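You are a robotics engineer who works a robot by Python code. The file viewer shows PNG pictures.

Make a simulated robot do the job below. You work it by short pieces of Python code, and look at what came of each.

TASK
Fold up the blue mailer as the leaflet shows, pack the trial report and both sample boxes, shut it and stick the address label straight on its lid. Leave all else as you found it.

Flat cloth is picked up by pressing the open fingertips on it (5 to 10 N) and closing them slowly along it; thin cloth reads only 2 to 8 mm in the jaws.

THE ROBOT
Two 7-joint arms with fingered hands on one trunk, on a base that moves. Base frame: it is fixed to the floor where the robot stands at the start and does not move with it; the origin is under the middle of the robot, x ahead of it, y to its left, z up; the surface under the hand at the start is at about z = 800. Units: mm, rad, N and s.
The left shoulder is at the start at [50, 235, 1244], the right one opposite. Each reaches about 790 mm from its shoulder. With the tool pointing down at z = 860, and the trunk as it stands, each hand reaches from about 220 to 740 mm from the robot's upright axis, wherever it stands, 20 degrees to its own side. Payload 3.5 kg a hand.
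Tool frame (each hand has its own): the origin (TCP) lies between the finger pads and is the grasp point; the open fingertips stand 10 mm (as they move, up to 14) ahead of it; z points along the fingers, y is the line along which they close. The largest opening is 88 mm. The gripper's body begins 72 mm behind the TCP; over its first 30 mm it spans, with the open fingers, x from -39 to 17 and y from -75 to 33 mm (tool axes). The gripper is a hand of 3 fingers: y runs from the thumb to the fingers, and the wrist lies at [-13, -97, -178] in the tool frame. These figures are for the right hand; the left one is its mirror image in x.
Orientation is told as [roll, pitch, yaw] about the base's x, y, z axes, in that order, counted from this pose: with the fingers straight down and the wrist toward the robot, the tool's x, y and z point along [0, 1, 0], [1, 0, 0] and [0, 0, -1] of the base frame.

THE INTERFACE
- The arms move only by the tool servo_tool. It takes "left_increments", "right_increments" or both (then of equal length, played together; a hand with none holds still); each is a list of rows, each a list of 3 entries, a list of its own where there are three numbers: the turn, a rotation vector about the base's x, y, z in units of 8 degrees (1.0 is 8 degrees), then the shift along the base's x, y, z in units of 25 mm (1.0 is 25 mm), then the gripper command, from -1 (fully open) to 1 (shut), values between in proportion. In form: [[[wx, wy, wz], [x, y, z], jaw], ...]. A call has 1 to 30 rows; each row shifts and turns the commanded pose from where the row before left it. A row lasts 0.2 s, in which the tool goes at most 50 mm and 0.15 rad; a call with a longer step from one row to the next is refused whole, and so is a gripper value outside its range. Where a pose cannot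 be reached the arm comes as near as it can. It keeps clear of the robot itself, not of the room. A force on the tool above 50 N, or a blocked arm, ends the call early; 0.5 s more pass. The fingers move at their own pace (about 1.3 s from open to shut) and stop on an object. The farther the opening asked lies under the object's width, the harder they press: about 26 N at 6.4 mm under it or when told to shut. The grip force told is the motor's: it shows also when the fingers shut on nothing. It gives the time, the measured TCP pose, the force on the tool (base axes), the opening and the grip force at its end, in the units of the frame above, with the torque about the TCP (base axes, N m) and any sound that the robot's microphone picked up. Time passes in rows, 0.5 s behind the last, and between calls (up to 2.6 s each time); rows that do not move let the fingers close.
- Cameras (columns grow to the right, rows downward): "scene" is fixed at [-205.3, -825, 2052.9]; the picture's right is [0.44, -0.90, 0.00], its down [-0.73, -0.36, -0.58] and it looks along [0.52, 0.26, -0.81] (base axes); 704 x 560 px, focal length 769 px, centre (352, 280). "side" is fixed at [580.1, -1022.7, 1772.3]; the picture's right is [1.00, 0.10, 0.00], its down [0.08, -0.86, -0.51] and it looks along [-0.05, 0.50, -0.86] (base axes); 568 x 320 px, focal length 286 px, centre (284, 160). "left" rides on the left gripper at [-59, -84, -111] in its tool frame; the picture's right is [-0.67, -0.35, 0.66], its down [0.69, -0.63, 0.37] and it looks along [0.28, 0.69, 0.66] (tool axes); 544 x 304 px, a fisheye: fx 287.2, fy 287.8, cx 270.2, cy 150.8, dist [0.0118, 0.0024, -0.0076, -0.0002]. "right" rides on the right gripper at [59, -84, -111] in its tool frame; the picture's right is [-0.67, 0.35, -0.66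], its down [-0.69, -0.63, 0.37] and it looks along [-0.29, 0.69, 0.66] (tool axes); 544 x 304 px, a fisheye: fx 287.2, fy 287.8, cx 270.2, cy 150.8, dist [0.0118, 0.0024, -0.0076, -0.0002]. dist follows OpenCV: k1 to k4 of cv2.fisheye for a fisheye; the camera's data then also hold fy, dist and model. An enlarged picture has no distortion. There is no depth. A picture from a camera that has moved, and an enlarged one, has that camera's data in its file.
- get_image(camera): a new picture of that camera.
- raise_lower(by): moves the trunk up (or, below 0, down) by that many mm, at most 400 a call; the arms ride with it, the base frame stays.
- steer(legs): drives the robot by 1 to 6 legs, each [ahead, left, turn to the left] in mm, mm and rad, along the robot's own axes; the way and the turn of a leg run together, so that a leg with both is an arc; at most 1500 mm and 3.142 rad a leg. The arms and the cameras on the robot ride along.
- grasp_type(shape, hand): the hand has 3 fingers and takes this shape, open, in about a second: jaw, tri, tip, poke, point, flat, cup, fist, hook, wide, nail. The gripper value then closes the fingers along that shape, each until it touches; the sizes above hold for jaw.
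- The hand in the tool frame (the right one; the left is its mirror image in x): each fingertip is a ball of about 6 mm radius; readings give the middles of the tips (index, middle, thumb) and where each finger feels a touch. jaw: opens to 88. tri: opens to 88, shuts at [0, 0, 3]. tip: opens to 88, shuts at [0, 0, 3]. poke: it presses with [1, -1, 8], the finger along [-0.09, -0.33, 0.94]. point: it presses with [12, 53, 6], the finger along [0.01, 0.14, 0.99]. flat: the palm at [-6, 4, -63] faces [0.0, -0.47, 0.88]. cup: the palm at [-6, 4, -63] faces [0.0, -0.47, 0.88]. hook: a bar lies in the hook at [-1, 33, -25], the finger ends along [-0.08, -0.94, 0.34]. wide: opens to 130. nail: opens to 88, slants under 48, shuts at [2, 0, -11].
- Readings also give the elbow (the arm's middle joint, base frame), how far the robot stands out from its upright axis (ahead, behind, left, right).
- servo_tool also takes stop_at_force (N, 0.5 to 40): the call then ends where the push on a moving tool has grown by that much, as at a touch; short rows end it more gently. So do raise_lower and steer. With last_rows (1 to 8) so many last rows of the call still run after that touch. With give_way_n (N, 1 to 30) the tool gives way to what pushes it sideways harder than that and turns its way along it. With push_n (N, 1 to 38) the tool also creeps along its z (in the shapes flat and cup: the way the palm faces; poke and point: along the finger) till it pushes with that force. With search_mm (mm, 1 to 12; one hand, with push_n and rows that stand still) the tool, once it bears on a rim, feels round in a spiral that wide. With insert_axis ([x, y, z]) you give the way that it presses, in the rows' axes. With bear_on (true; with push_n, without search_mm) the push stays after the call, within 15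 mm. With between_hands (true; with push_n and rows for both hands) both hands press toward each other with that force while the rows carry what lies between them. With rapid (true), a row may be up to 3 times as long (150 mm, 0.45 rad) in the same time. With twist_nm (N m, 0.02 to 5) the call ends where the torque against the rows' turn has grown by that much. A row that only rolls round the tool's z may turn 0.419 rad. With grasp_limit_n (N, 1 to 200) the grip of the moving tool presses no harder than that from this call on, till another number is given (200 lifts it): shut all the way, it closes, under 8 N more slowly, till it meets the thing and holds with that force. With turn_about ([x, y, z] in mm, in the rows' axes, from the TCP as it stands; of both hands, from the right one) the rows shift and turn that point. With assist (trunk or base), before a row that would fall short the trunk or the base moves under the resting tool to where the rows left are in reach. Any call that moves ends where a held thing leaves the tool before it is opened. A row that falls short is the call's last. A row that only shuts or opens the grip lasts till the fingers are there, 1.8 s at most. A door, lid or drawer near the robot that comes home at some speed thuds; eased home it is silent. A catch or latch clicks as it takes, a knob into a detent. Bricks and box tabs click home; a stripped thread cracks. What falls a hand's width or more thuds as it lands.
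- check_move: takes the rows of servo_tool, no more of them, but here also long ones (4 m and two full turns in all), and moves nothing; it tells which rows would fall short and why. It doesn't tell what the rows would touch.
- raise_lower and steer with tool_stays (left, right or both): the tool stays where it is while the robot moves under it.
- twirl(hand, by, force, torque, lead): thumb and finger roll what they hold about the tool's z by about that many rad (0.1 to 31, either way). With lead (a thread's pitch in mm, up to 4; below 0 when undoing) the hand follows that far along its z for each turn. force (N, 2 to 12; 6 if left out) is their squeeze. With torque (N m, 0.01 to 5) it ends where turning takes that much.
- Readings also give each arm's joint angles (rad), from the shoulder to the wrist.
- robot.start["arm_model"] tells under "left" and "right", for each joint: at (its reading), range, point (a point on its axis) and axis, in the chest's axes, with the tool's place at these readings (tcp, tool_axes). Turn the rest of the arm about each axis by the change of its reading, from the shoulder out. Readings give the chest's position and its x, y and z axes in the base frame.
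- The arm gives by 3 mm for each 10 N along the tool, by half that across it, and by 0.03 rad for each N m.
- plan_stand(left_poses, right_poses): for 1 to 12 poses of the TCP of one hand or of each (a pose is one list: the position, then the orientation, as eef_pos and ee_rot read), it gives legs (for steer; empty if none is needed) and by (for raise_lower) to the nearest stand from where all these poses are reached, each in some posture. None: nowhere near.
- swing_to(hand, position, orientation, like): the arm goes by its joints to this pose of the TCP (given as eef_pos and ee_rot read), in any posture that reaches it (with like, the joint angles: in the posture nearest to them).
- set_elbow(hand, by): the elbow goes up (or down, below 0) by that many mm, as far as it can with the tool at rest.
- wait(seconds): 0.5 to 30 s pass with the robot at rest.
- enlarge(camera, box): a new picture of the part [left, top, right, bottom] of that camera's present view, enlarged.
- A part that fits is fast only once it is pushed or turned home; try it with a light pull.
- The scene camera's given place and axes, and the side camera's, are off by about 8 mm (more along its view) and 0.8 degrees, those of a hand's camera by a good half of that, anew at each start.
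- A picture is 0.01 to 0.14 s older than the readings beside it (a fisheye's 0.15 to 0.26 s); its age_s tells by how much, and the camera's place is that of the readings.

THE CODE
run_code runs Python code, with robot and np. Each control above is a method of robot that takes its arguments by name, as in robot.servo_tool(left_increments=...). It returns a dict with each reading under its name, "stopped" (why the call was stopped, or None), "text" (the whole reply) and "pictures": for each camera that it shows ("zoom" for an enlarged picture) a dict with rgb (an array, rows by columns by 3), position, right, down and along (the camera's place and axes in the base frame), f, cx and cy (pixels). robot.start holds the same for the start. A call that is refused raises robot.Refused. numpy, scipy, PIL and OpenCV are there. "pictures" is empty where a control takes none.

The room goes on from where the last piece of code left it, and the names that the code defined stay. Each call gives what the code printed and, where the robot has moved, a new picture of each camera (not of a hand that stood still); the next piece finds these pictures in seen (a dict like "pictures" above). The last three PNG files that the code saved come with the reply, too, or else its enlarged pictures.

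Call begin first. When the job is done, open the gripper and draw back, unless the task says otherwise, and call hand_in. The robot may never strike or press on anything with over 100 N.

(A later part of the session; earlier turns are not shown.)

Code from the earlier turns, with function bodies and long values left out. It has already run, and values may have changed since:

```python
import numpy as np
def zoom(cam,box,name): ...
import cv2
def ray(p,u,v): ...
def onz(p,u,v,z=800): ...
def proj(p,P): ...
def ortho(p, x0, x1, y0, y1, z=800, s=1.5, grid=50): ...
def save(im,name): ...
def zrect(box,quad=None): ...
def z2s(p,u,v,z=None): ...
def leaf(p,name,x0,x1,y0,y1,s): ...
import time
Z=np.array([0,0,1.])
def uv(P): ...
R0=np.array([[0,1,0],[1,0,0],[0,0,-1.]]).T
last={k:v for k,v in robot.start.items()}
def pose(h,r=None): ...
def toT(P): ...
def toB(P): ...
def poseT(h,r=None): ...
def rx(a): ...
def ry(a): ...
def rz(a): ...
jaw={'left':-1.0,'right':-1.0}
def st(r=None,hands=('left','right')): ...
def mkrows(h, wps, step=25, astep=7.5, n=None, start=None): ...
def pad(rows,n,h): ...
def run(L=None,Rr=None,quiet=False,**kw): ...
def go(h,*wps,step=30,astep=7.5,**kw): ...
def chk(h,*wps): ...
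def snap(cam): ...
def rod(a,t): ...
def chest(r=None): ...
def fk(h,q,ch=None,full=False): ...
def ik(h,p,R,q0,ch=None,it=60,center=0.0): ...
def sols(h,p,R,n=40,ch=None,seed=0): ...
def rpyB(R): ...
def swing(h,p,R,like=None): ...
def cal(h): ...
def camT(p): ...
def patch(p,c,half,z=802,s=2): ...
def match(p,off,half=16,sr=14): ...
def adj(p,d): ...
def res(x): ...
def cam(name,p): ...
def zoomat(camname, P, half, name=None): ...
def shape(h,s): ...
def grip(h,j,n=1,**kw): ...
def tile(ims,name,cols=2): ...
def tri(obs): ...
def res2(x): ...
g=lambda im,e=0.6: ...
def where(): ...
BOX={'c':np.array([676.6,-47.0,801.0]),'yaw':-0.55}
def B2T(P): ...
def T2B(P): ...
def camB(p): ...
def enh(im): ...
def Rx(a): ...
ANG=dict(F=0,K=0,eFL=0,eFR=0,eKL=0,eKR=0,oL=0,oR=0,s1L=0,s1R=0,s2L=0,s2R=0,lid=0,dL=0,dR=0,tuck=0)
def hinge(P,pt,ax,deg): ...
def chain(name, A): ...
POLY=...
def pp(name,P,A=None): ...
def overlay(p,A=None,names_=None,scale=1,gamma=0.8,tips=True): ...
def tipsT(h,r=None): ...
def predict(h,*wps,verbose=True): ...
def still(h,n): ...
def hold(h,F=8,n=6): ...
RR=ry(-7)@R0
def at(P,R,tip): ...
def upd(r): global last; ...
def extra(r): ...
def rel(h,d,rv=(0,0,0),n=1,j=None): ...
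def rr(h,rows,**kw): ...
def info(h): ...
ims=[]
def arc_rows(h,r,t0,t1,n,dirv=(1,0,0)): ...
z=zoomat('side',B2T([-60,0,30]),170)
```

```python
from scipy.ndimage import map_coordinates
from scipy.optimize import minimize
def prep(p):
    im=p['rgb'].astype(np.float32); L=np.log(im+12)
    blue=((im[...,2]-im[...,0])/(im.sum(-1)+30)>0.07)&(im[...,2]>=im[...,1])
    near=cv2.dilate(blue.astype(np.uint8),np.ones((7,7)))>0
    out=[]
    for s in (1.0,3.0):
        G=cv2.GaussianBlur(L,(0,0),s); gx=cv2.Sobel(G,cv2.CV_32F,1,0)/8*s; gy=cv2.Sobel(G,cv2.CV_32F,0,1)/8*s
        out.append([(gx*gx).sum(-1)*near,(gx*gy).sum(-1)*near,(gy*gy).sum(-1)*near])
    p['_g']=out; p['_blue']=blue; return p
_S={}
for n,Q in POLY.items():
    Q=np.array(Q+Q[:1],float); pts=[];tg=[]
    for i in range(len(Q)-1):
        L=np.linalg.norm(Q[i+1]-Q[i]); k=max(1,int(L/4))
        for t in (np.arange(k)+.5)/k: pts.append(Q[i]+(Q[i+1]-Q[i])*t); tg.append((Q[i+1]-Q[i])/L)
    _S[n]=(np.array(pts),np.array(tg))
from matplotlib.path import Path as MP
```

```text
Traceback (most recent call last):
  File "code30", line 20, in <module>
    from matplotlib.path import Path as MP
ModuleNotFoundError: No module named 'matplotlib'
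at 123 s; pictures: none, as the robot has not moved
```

```python
from scipy.spatial import ConvexHull
_H={n:ConvexHull(np.array(Q,float)).equations for n,Q in POLY.items()}
def frames(A):
    F={}
    for n in POLY:
        o=pp(n,np.array([[0,0],[1,0],[0,1.]]),A); F[n]=(o[0],o[1]-o[0],o[2]-o[0])
    return F
def visible(p,P,F,own):
    vis=np.ones(len(P),bool); D=p['position']-P
    for n,(o,e1,e2) in F.items():
        if n==own: continue
        nn=np.cross(e1,e2); den=D@nn; d0=(o-P)@nn; t=d0/np.where(abs(den)<1e-9,1e-9,den)
        X=P+D*t[:,None]-o; q=np.c_[X@e1,X@e2,np.ones(len(P))]
        vis&=~((t>0)&(t<1)&(abs(d0)>1.5)&((q@_H[n].T).max(1)<-0.5))
    return vis
def score(ps_,A,panels,lev=0,F=None):
    F=F or frames(A); s=0
    for p in ps_:
        H,W=p['rgb'].shape[:2]
        for n in panels:
            o,e1,e2=F[n]; q,t=_S[n]; P=o+q[:,:1]*e1+q[:,1:]*e2; Tg=t[:,:1]*e1+t[:,1:]*e2
            v=visible(p,P,F,n)&((P-p['position'])@p['along']>10)
            if not v.any(): continue
            u=proj(p,P[v]); d=proj(p,P[v]+Tg[v])-u; d/=np.linalg.norm(d,axis=1)[:,None]+1e-9
            g=[map_coordinates(a,[u[:,1],u[:,0]],order=1,mode='constant') for a in p['_g'][lev]]
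            nx,ny=-d[:,1],d[:,0]
            e=np.sqrt(np.maximum(g[0]*nx*nx+2*g[1]*nx*ny+g[2]*ny*ny,0)); et=np.sqrt(np.maximum(g[0]*ny*ny-2*g[1]*nx*ny+g[2]*nx*nx,0))
            e=np.maximum(e-et,0); s+=(e/(e+0.05)).sum()
    return s
AFF={'F':['F','eFL','eFR'],'K':['K','eKL','eKR'],'lid':['lid'],'tuck':['tuck'],'dL':['dL'],'dR':['dR']}
for S in 'LR':
    for k in ('eF','eK','s2'): AFF[k+S]=[k+S]
    AFF['o'+S]=['o'+S]; AFF['s1'+S]=['s2'+S]
def scan(ps_,key,lo,hi,step=1.0,panels=None,setit=True):
    vals=np.arange(lo,hi+.01,step); sc_=np.array([score(ps_,{**ANG,key:v},panels or AFF[key]) for v in vals])
    pk=[i for i in range(len(vals)) if sc_[i]==sc_[max(0,i-3):i+4].max()]; pk.sort(key=lambda i:-sc_[i])
    print(key,[(float(vals[i]),round(float(sc_[i]),1)) for i in pk[:4]],'med',round(float(np.median(sc_)),1))
    if setit: ANG[key]=float(vals[pk[0]])
def fitpose(ps_,panels,keys=(),pose_=True):
    c0=BOX['c'].copy(); y0=BOX['yaw']; a0=[ANG[k] for k in keys]
    def setx(x):
        if pose_: BOX['c']=c0+[x[0],x[1],0]; BOX['yaw']=y0+x[2]*0.3
        for i,k in enumerate(keys): ANG[k]=a0[i]+x[3+i]
    xx=np.zeros(3+len(keys))
    for lev,st_ in ((1,4.0),(0,1.0)):
        def f(x): setx(x); return -score(ps_,ANG,panels,lev)
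        xx=minimize(f,xx,method='Nelder-Mead',options=dict(initial_simplex=np.vstack([xx,xx+st_*np.eye(len(xx))]),xatol=0.15,fatol=0.1,maxfev=80*len(xx))).x
    setx(xx); print('box',BOX['c'],round(BOX['yaw'],2),{k:round(ANG[k],1) for k in keys})
def look(P=(0,0,40),half=(230,190),cams=('scene','side')):
    return [prep(zoomat(c,B2T(P),h)) for c,h in zip(cams,half)]
def show(ps_,names_=None):
    for p,n in zip(ps_,('a.png','b.png','c.png')): save(overlay(p,names_=names_,scale=2 if p['rgb'].shape[0]<400 else 1.5),n)
V_=look()
t0=time.time(); fitpose(V_,['base','K','lid','oR','s2R','oL','s2L','dR','dL','eKR','eKL']); scan(V_,'F',0,90); print(time.time()-t0)
show(V_)
```

```text
box [678.27 -47.11 800.  ] -0.01 {}
F [(28.0, 196.3), (70.0, 74.6), (90.0, 72.5)] med 92.9
5.249248743057251
at 123 s; pictures: a.png, b.png
```

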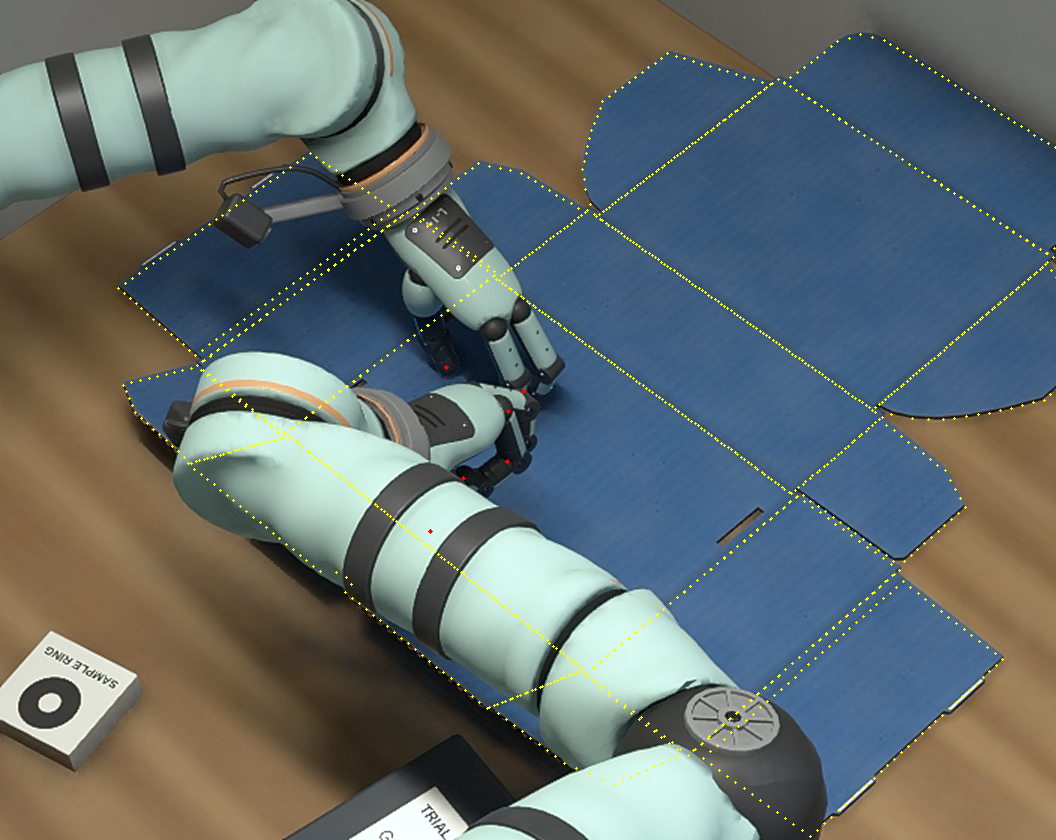

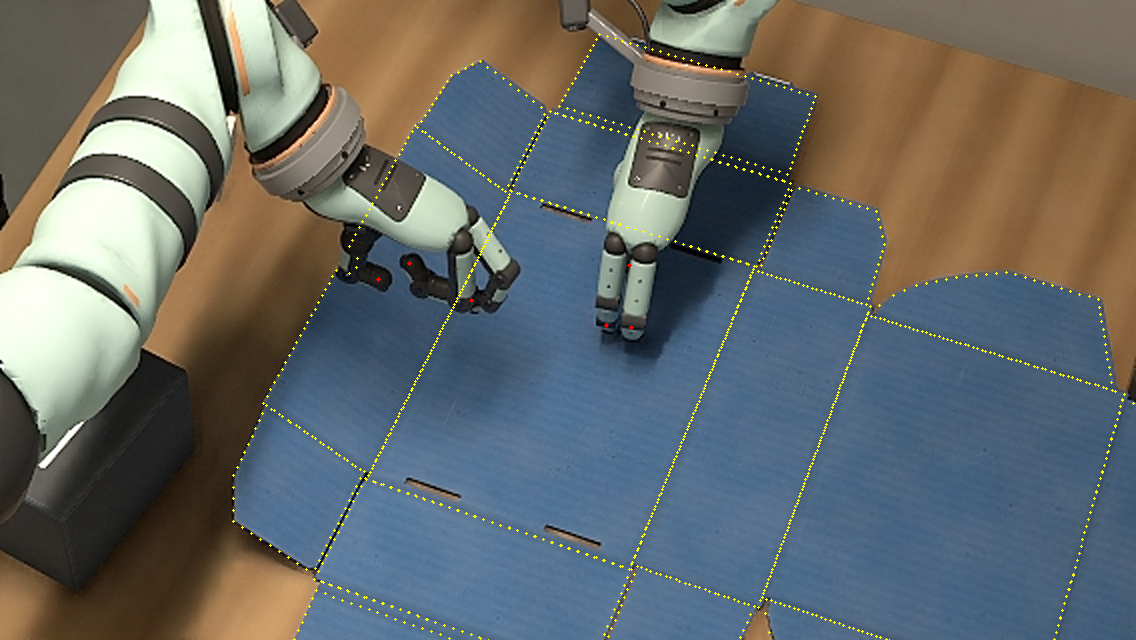

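```python
def wallpt(side,th_,r,b,off=7.5):
    t=np.radians(th_); s=-1 if side=='F' else 1
    return B2T([s*(80.5+r*np.cos(t)+off*np.sin(t)),b,0.8+r*np.sin(t)-off*np.cos(t)])
tip=np.array(last['right_fingertips'][2])
W=lambda P:(at(P,RR,tip),RR)
go('right',W(B2T([-165,-40,75])),W(B2T([-165,-40,20])),W(wallpt('F',25,60,-40)),quiet=True)
go('right',*[W(wallpt('F',t,60,-40)) for t in range(31,71,6)],quiet=True)
for T1 in (90,115):
    go('right',*[W(wallpt('F',t,60,-40)) for t in range(T1-15,T1+1,5)],quiet=True)
    r=upd(robot.wait(seconds=1.0)); print(T1,'F',toT(r['right_force']),'L',toT(r['left_force'])); info('right')
V_=look(); scan(V_,'F',60,140)
go('right',*[W(wallpt('F',t,60,-40)) for t in range(105,50,-10)],quiet=True); robot.wait(seconds=1)
V_=look(); scan(V_,'F',40,140); show(V_)
```

```text
90 F [-2.54  0.8  -1.5 ] L [-1.7   0.43 10.3 ]
   tips [[-32.9, -38.2, 67.6], [-67.8, -46.2, 91.7], [-89.5, -38.7, 60.6]] touch [None, None, [-0.1, -24.4, -10.6]]
115 F [-4.23  0.18  1.3 ] L [-1.72 -0.52  9.3 ]
   tips [[-6.3, -40.5, 63.8], [-41.2, -48.2, 88.2], [-62.9, -41.3, 57.5]] touch [None, None, [-3.0, -25.1, -3.7]]
F [(105.0, 220.3), (118.0, 197.5), (137.0, 144.9), (68.0, 95.1)] med 135.9
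F [(106.0, 234.3), (74.0, 230.5), (86.0, 134.2), (140.0, 97.4)] med 124.3
at 134 s; pictures: scene, right, side, a.png, b.png
```

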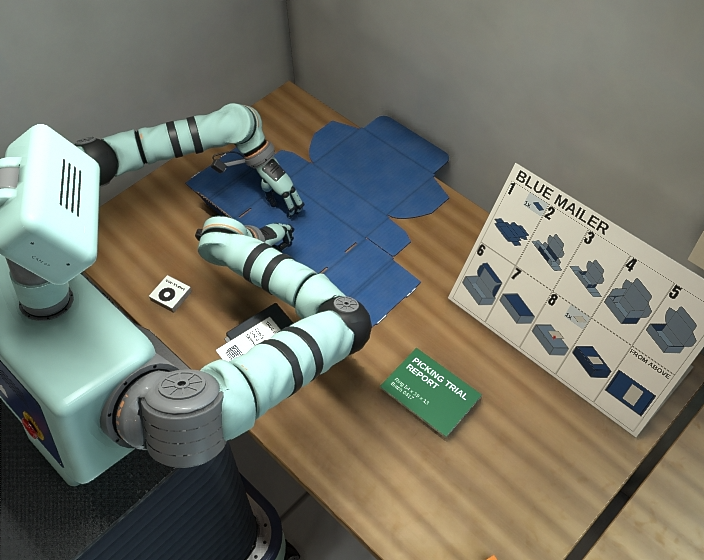

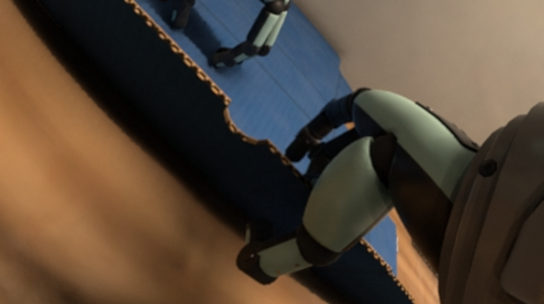

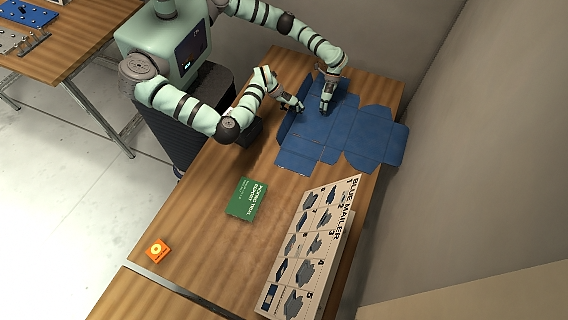

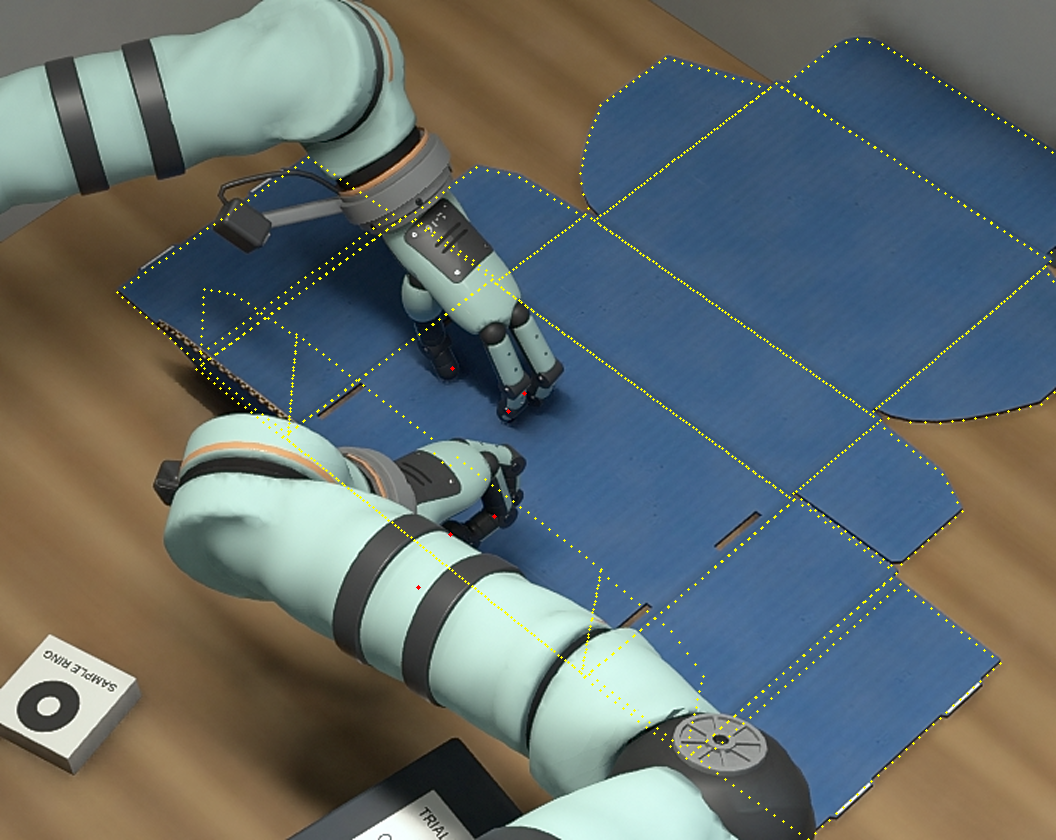

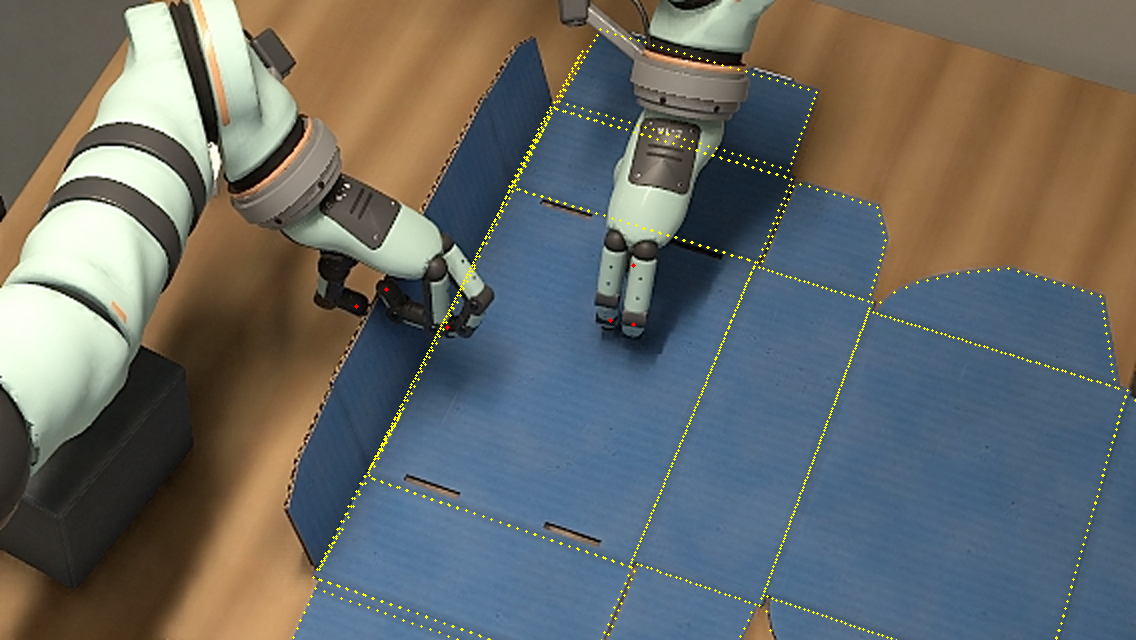

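```python
go('right',*[W(wallpt('F',t,60,-40)) for t in list(range(65,131,10))+[130,136]],quiet=True)
r=upd(robot.wait(seconds=1.0)); print('F',toT(r['right_force']),'L',toT(r['left_force'])); info('right')
V_=look(); scan(V_,'F',115,160)
go('right',*[W(wallpt('F',t,60,-40)) for t in range(126,60,-10)],quiet=True); robot.wait(seconds=1)
V_=look(); scan(V_,'F',70,101)
robot.wait(seconds=20)
V_=look(); scan(V_,'F',70,101); show(V_)
```

```text
F [-6.78  0.66  3.1 ] L [ 2.11 -0.4  12.1 ]
   tips [[11.4, -38.6, 55.7], [-22.4, -46.5, 78.8], [-45.8, -38.7, 48.1]] touch [None, None, [-1.5, -25.7, -3.5]]
F [(138.0, 187.0), (156.0, 155.8), (115.0, 116.9), (119.0, 116.4)] med 133.9
F [(81.0, 223.3), (101.0, 186.5)] med 148.0
F [(81.0, 225.5), (101.0, 186.4)] med 147.9
at 160 s; pictures: scene, right, left, side, a.png, b.png
```

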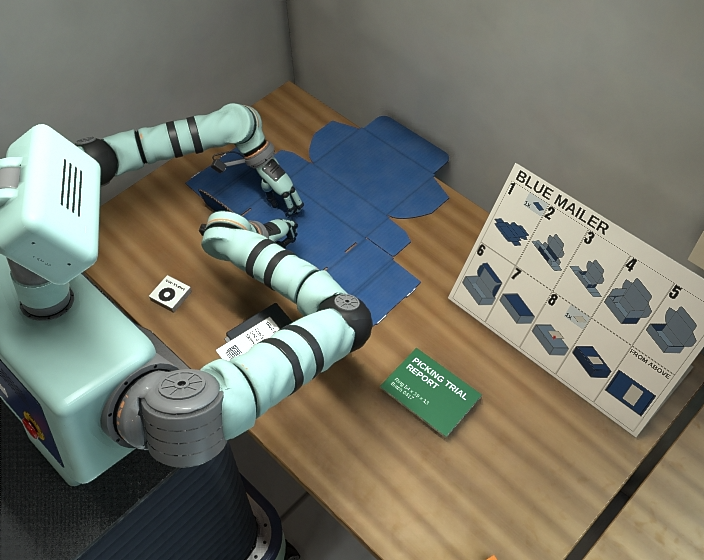

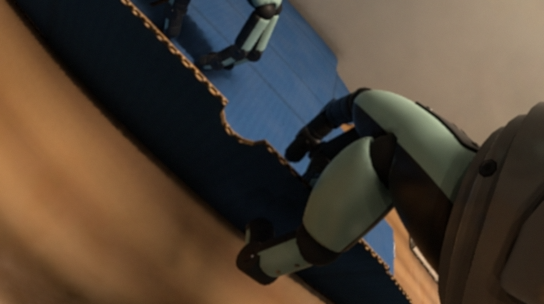

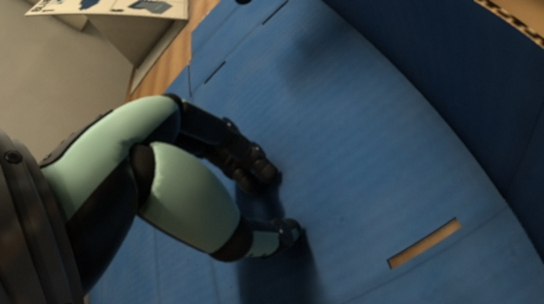

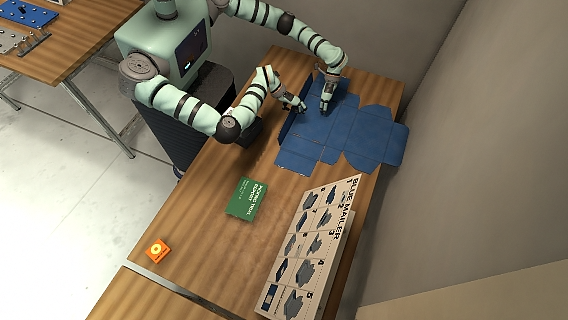

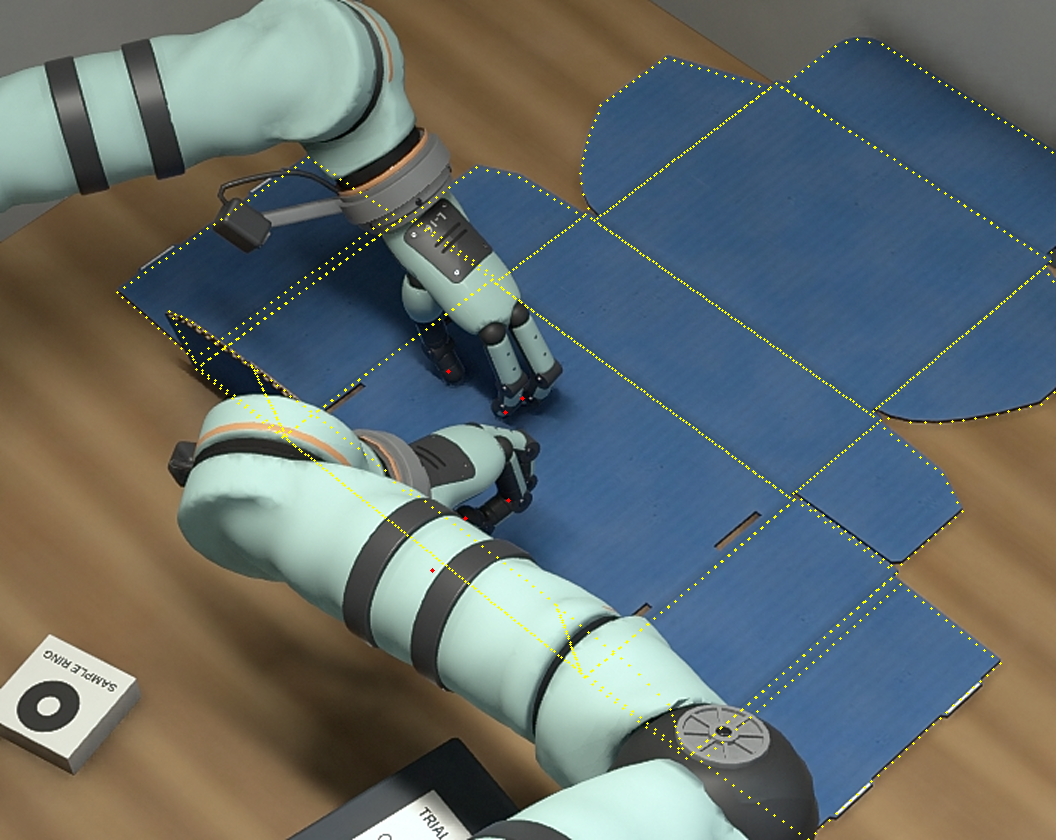

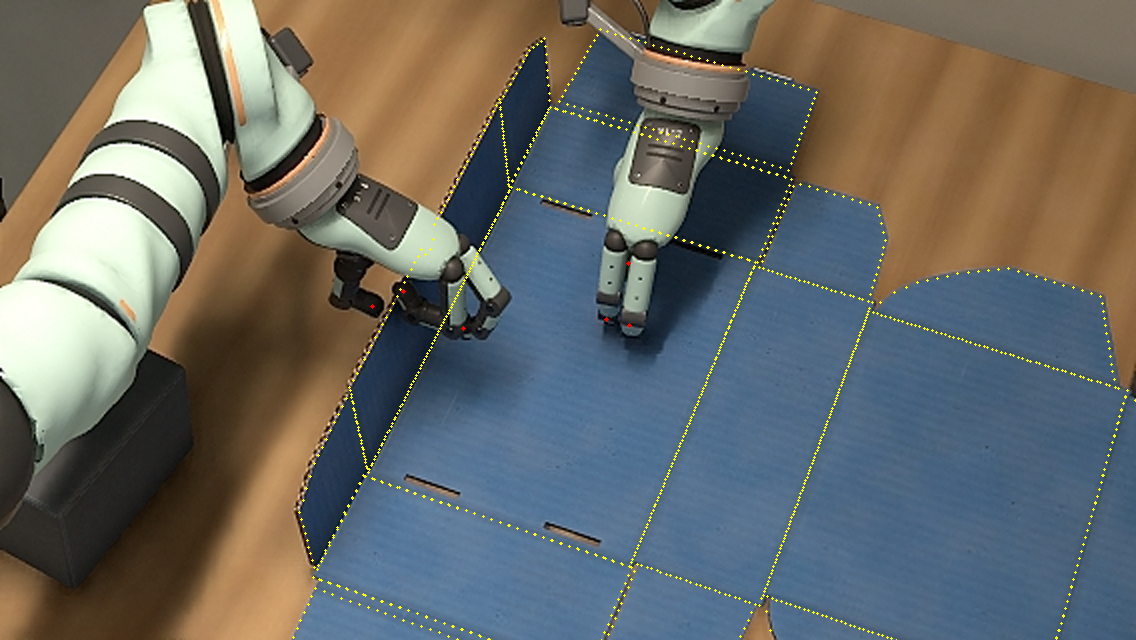

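```python
go('right',*[W(wallpt('F',t,60,-40)) for t in (76,86,96)],quiet=True)
for t in (105,115,125,133):
    go('right',W(wallpt('F',t,60,-40)),step=5,quiet=True)
    r=upd(robot.wait(seconds=1.5)); P=T2B(tipsT('right')[2])-[-80.5,0,.8]; F=toT(r['right_force'])
    print(t,'ang',round(np.degrees(np.arctan2(P[2],-P[0]))+7.2,1),'F',F,'M',round((P[2]*F[0]-P[0]*F[2])/1000,3))
for k in range(3):
    r=upd(robot.wait(seconds=4)); F=toT(r['right_force']); print('F',F,'M',round((P[2]*F[0]-P[0]*F[2])/1000,3))
go('right',*[W(wallpt('F',t,60,-40)) for t in range(126,60,-10)],quiet=True); r=upd(robot.wait(seconds=1)); print(toT(r['right_force']))
V_=look(); scan(V_,'F',70,98,0.5)
```

```text
105 ang 105.9 F [-1.08 -0.22  0.4 ] M -0.068
115 ang 114.6 F [-2.27  0.25  1.  ] M -0.151
125 ang 125.7 F [-2.57  2.25  1.4 ] M -0.177
133 ang 132.0 F [-3.71 -0.5   3.6 ] M -0.3
F [-4.85 -0.53  2.2 ] M -0.308
F [-2.88 -0.14  2.3 ] M -0.216
F [-2.65  0.45  2.2 ] M -0.202
[0.36 0.53 0.9 ]
F [(82.0, 223.2), (98.0, 168.7)] med 138.3
at 186 s; pictures: scene, side, 226_zoom.png, 227_zoom.png
```

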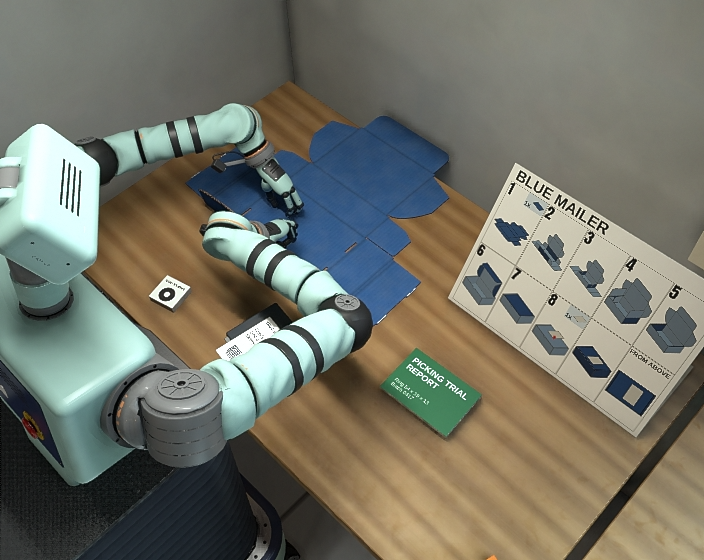

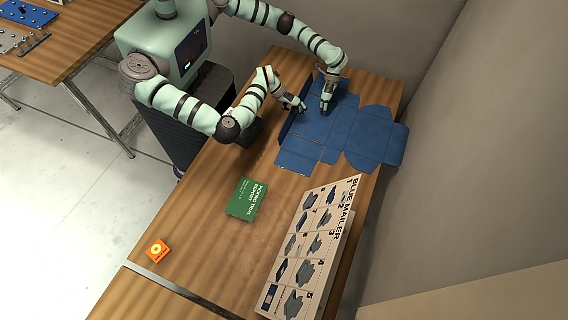

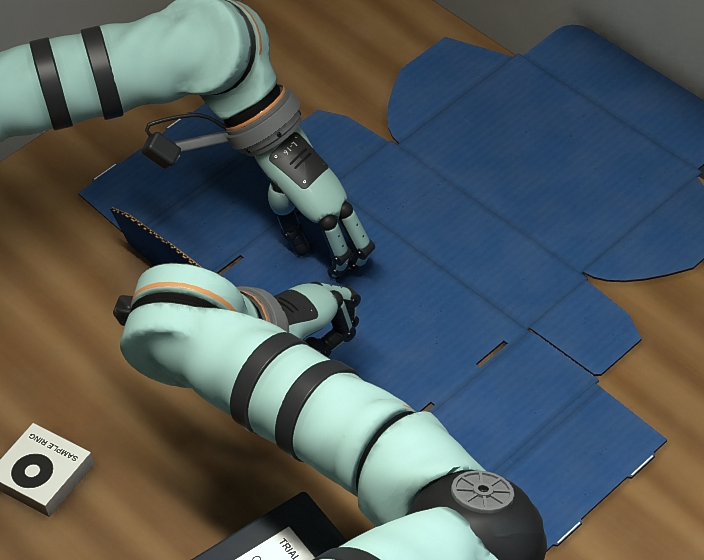

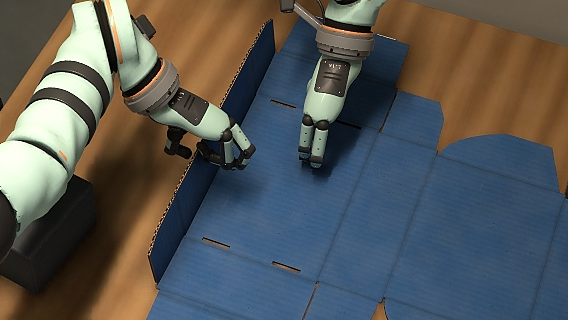

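```python
go('right',W(B2T([-125,-40,50])),W(B2T([-125,-40,150])),(np.array([560,-330,980.]),R0))
print(chest(), last['trunk travel left (down, up)'])
hh=np.array([0,0.75,0.66]);hh/=np.linalg.norm(hh); hn=np.array([0,-hh[2],hh[1]])
def Rhand(d,m):
    # fingers along d, palm toward m (table frame)
    d=np.array(d,float);d/=np.linalg.norm(d); m=np.array(m,float); m=m-d*(m@d); m/=np.linalg.norm(m)
    return np.stack([d,m,np.cross(d,m)],1)@np.stack([hh,hn,np.cross(hh,hn)],1).T
FT=np.array([0,79.6,-13.3])
def backpose(t,r=58,b=-100,al=18,psi=None,yawh=0):
    psi=t if psi is None else psi
    Rb=rz(BOX['yaw'])
    R=Rhand(Rb@rz(-yawh)@[0,np.cos(np.radians(al)),-np.sin(np.radians(al))],Rb@[-np.sin(np.radians(psi)),0,np.cos(np.radians(psi))])
    return at(wallpt('K',t,r,b),R,FT),R
sv=(BOX['c'].copy(),BOX['yaw'])
BOX['c']=np.array([630,-30,800.]);BOX['yaw']=-10
c0,C0=chest()
for dz in (0,-80):
    ch=(c0+[0.3*-dz,0,dz],C0)
    P,R=backpose(22,psi=35)
    S_=sols('right',P,R,30,ch); print(dz,len(S_))
    for s in S_[:8]: print(round(s[0],2),np.round(s[1],2),np.round(s[2][3]),np.round(s[2][5]))
BOX['c'],BOX['yaw']=sv
```

```text
R p [ 559.1 -332.1  980.3] rpy [ 0.1 -0.5 -0.2] F [ 0.3  0.8 -0.1] w 44.5 gf 0.1 elb [ 376. -619. 1127.] q [ 1.22  1.24 -0.89  2.37  1.56 -1.86  1.96]
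  > left_touch: [[-8.5, 20.0, 9.5], -, [-3.5, -22.9, 9.9]]
(array([ 130.48, -147.02, 1134.5 ]), array([[ 0.99,  0.  ,  0.16],
       [-0.  ,  1.  , -0.  ],
       [-0.16,  0.  ,  0.99]])) [-211.0, 243.0]
0 21
0.59 [ 0.97  0.19  0.04  0.63  2.16 -1.71  1.36] [ 423. -395.  948.] [ 701. -381.  878.]
0.34 [ 1.43 -0.06  2.16  0.64  0.4  -2.2   1.15] [ 460. -318. 1021.] [ 701. -381.  878.]
0.31 [ 1.36 -0.09  1.89  0.64  0.67 -2.23  1.25] [ 453. -316. 1007.] [ 701. -381.  878.]
0.26 [ 1.43 -0.06  2.16  0.64  1.99  2.2   2.74] [ 460. -318. 1022.] [ 701. -381.  878.]
0.2 [ 0.98  0.29 -0.3   0.63 -1.63  1.57 -2.8 ] [ 427. -416.  956.] [ 701. -381.  878.]
0.2 [ 0.98  0.29 -0.28  0.63 -1.65  1.58 -2.8 ] [ 426. -415.  955.] [ 701. -381.  878.]
0.2 [ 1.    0.34 -0.44  0.63 -1.46  1.52 -2.8 ] [ 429. -424.  961.] [ 701. -381.  878.]
0.19 [ 1.03  0.39 -0.65  0.64 -1.22  1.45 -2.81] [ 433. -433.  969.] [ 701. -381.  878.]
-80 23
0.63 [ 0.84  0.31 -0.14  1.15  2.23 -1.57  1.68] [ 421. -438.  846.] [ 701. -381.  878.]
0.63 [ 0.86  0.4  -0.29  1.15 -1.64  1.45 -2.37] [ 425. -458.  857.] [ 701. -381.  878.]
0.63 [ 0.86  0.4  -0.29  1.15 -1.65  1.46 -2.37] [ 425. -458.  857.] [ 701. -381.  878.]
0.63 [ 0.89  0.48 -0.43  1.16 -1.46  1.35 -2.37] [ 429. -475.  869.] [ 701. -381.  878.]
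0.62 [ 0.85  0.36 -0.21  1.15 -1.75  1.51 -2.38] [ 423. -448.  851.] [ 701. -381.  878.]
0.58 [ 0.95  0.6  -0.66  1.16 -1.15  1.2  -2.42] [ 439. -498.  895.] [ 701. -381.  878.]
0.56 [ 0.98  0.63 -0.74  1.16 -1.06  1.17 -2.44] [ 442. -503.  904.] [ 701. -381.  878.]
0.5 [ 0.84  0.12  0.17  1.15 -2.26  1.84 -2.5 ] [ 417. -391.  835.] [ 701. -381.  878.]
at 189 s; pictures: scene, right, side
```

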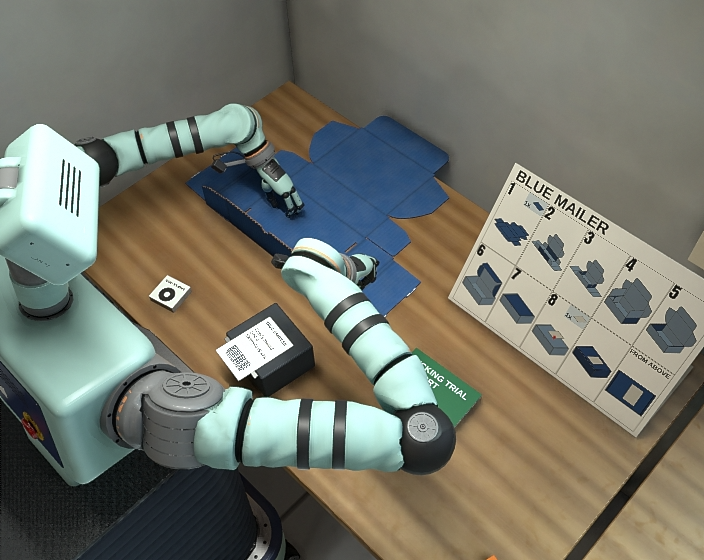

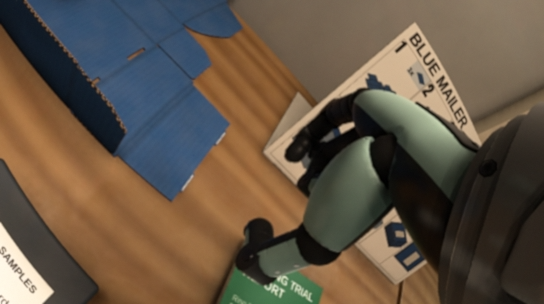

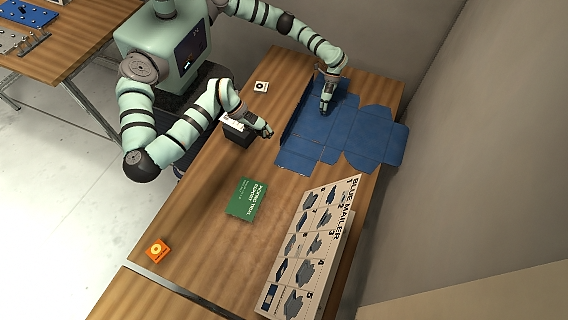

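```python
ANG['F']=82
p,R=poseT('left'); pb=T2B(p)
c1=np.array([633,-30,800.]); y1=-10
p1=rz(y1)@pb+c1; R1=rz(y1-BOX['yaw'])@R
predict('left',(p1,R1))
rows=mkrows('left',[(p1,R1)],step=4,astep=1)
rr('left',rows,push_n=7,bear_on=True)
BOX['c']=c1;BOX['yaw']=y1
V_=look(); fitpose(V_,['base','K','lid','oR','s2R','oL','s2L','dR','dL','eKR','eKL','F']); show(V_)
```

```text
left err 0.000 elbow [ 413.  245. 1003.] wrist [672. 121. 992.] q [ 0.98  0.77 -0.74  1.28  2.1  -1.53 -0.7 ]
L p [658.2  25.  812.8] rpy [  0.1   0.2 -91.8] F [ 3.4 -1.3  5.8] w 31.7 gf 0.6 elb [ 411.  246. 1001.] q [ 0.98  0.77 -0.73  1.27  2.1  -1.53 -0.71]
  > left_touch: [[-7.5, 25.3, 10.4], -, [-2.7, -25.1, 9.7]]
box [641.82 -26.21 800.  ] -9.35 {}
at 192 s; pictures: scene, left, side, a.png, b.png
```

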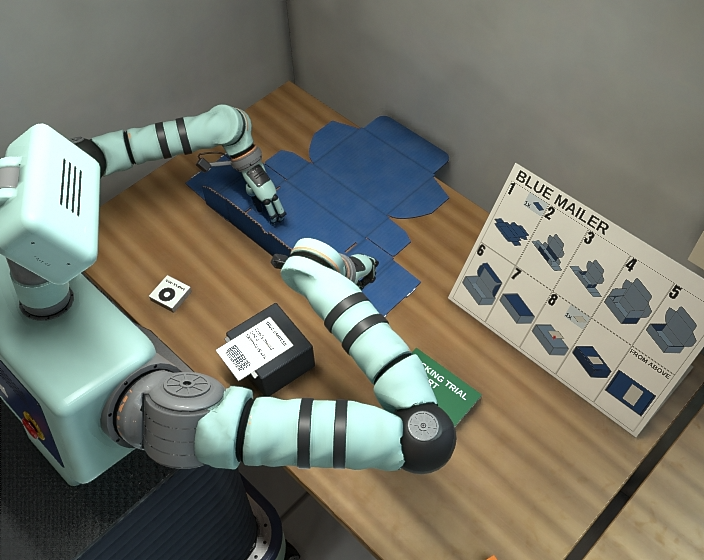

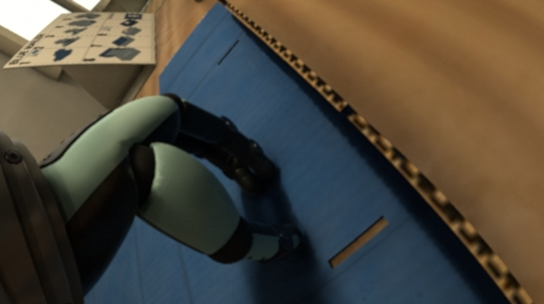

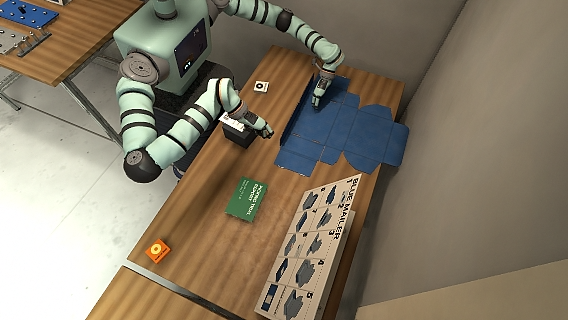

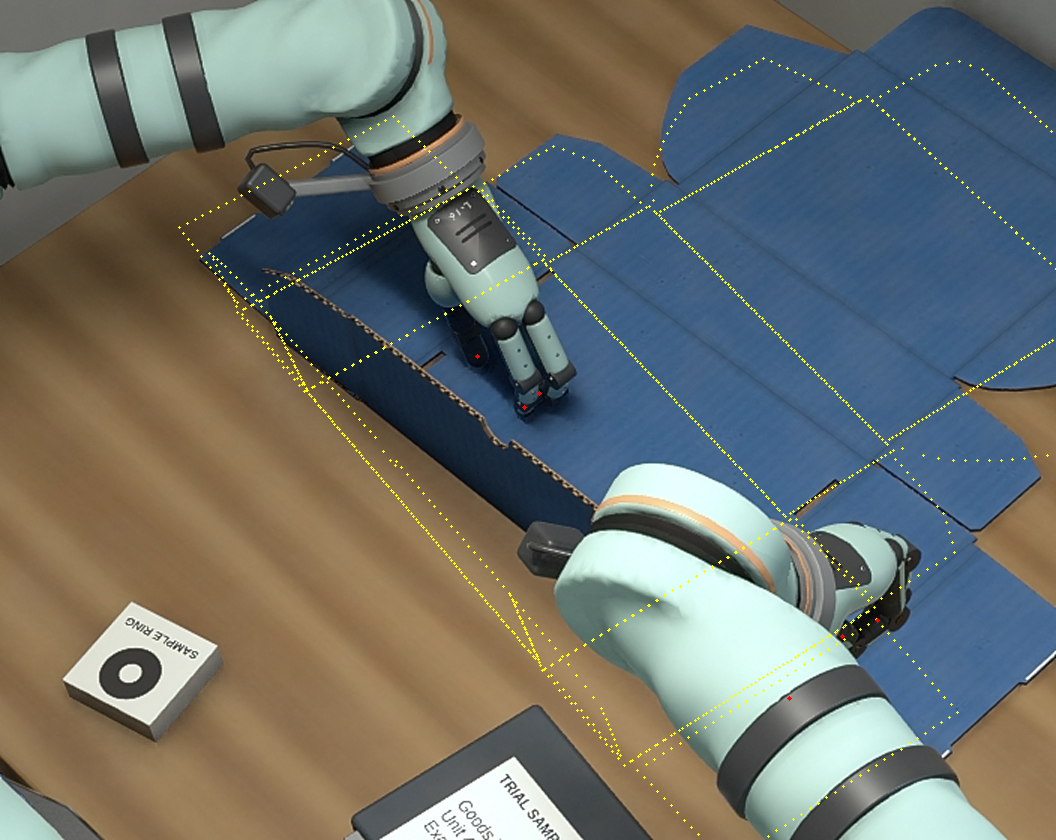

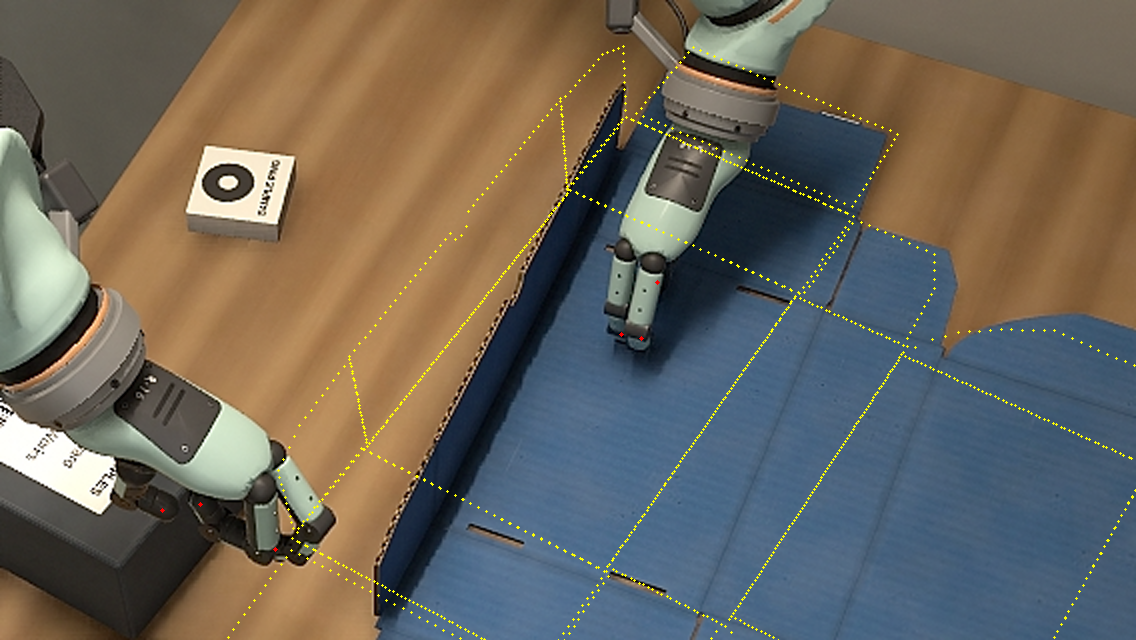

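```python
BOX['c'],BOX['yaw']=sv[0].copy(),sv[1]
fitpose(V_,['base','K','lid','oR','s2R','oL','s2L','dR','dL','eKR','eKL','F'])
p,R=poseT('left')
go('left',(p+[0,0,5],R),step=3,quiet=True)
go('left',(p+[0,0,115],R),quiet=True)
shape('right','flat')
go('right',(np.array([600,-420,980.]),R0),quiet=True)
predict('left',(B2T([-85,25,115]),R0),(B2T([-85,25,48]),R0))
go('left',(B2T([-60,25,125]),rz(-40)@R0),(B2T([-85,25,115]),R0,0.1))
go('left',(B2T([-85,25,48]),R0),step=15)
info('left')
z=zoomat('left',B2T([-85,25,50]),60,'a.png')
```

```text
box [678.27 -43.78 800.  ] -0.02 {}
right flat [[7.9, 76.8, -16.0], [-8.9, 86.8, -13.7], [42.7, 41.9, -36.8]] 80.5
left err 0.000 elbow [ 426.  273. 1073.] wrist [ 496.   -5. 1095.] q [ 1.19  0.96 -1.02  2.18  1.34 -1.9   2.  ]
left err 0.000 elbow [ 412.  270. 1031.] wrist [ 496.   -5. 1028.] q [ 1.05  0.9  -1.08  2.11  1.1  -1.77  1.94]
L p [592.8 -19.  915.2] rpy [ 0.2 -0.4 -0.2] F [ 1.3  0.5 -0.4] w 37.9 gf 0.0 elb [ 419.  271. 1070.] q [ 1.17  0.96 -1.01  2.18  1.33 -1.89  1.99]
L p [595.3 -19.6 848. ] rpy [-0.2  0.1  0.2] F [-0.6 -0.6 -0.1] w 37.9 gf 0.1 elb [ 410.  268. 1030.] q [ 1.04  0.9  -1.08  2.11  1.1  -1.77  1.93]
   tips [[-57.6, 19.3, 43.2], [-57.3, 33.0, 44.5], [-108.7, 24.5, 44.8]] touch None
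at 200 s; pictures: scene, right, left, side, a.png
```

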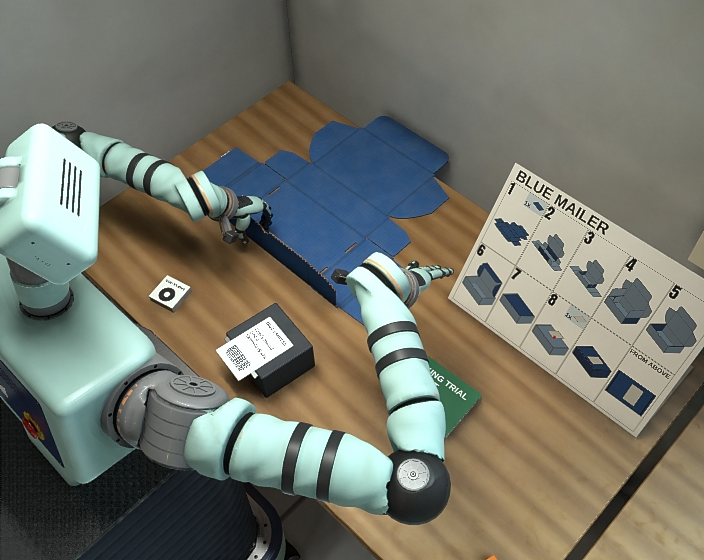

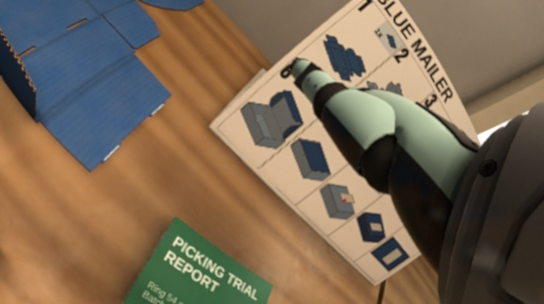

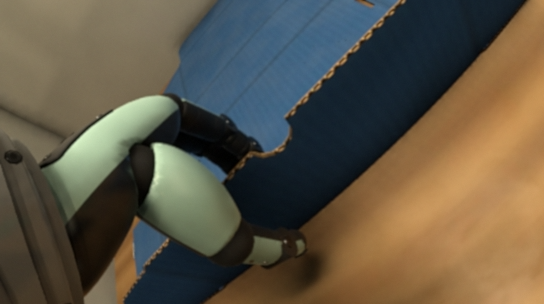

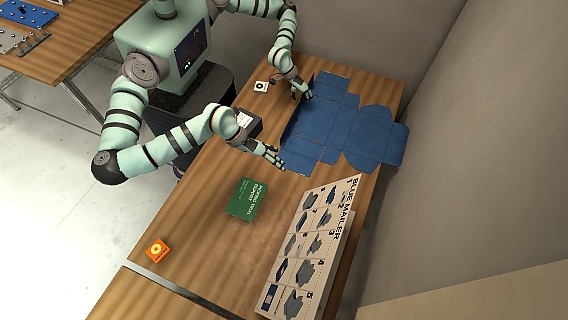

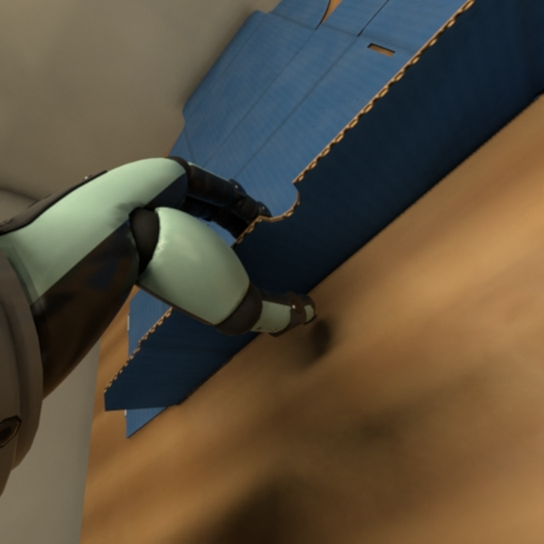

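```python
go('left',(B2T([-87,25,48]),R0),quiet=True)
grip('left',1.0,grasp_limit_n=20); info('left')
p,R=poseT('left'); pb=T2B(p)
c1=np.array([635,-30,800.]); y1=-10
p1=rz(y1)@pb+c1; R1=rz(y1-BOX['yaw'])@R
go('left',(p+[0,0,4],R),(p1+[0,0,4],R1),step=4,astep=1)
BOX['c']=c1;BOX['yaw']=y1
V_=look(); 
def coarse(ps_,panels,dr=16,dy=8):
    c0=BOX['c'].copy();y0=BOX['yaw'];best=(-1,)
    for yw in np.arange(-dy,dy+.1,2):
        for du in np.arange(-dr,dr+.1,8):
            for dv in np.arange(-dr,dr+.1,8):
                BOX['c']=c0+[du,dv,0];BOX['yaw']=y0+yw; s=score(ps_,ANG,panels,1)
                if s>best[0]: best=(s,BOX['c'].copy(),BOX['yaw'])
    BOX['c'],BOX['yaw']=best[1:]
FLAT=['base','K','lid','oR','s2R','oL','s2L','dR','dL','eKR','eKL','tuck']
coarse(V_,FLAT); fitpose(V_,FLAT); show(V_)
```

```text
L p [589.8 -18.3 847.3] rpy [-0.2  0.1  0.2] F [ 0.4 -0.6  0.1] w 1.6 gf 20.3 elb [ 402.  268. 1029.] q [ 1.04  0.9  -1.08  2.12  1.1  -1.78  1.94]
  > left_touch: [[-2.3, 2.2, 2.4], [7.6, 1.6, 2.8], [0.0, -0.8, 2.1]]
   tips [[-83.7, 21.7, 45.1], [-83.0, 32.9, 43.8], [-93.2, 26.1, 45.3]] touch [[-2.3, 2.2, 2.4], [7.6, 1.6, 2.8], [0.0, -0.8, 2.1]]
L p [552.3  11.3 852.8] rpy [ -0.1   0.3 -10. ] F [ 0.3  1.4 -0.9] w 0.0 gf 19.9 elb [ 370.  316. 1046.] q [ 0.95  1.09 -1.04  2.29  1.05 -1.59  1.73]
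  > left_touch: [[-8.0, 2.5, 3.3], [8.6, -1.2, 2.9], [-2.3, -2.7, 2.3]]
box [627.47 -20.75 800.  ] -3.86 {}
at 206 s; pictures: scene, left, side, a.png, b.png
```

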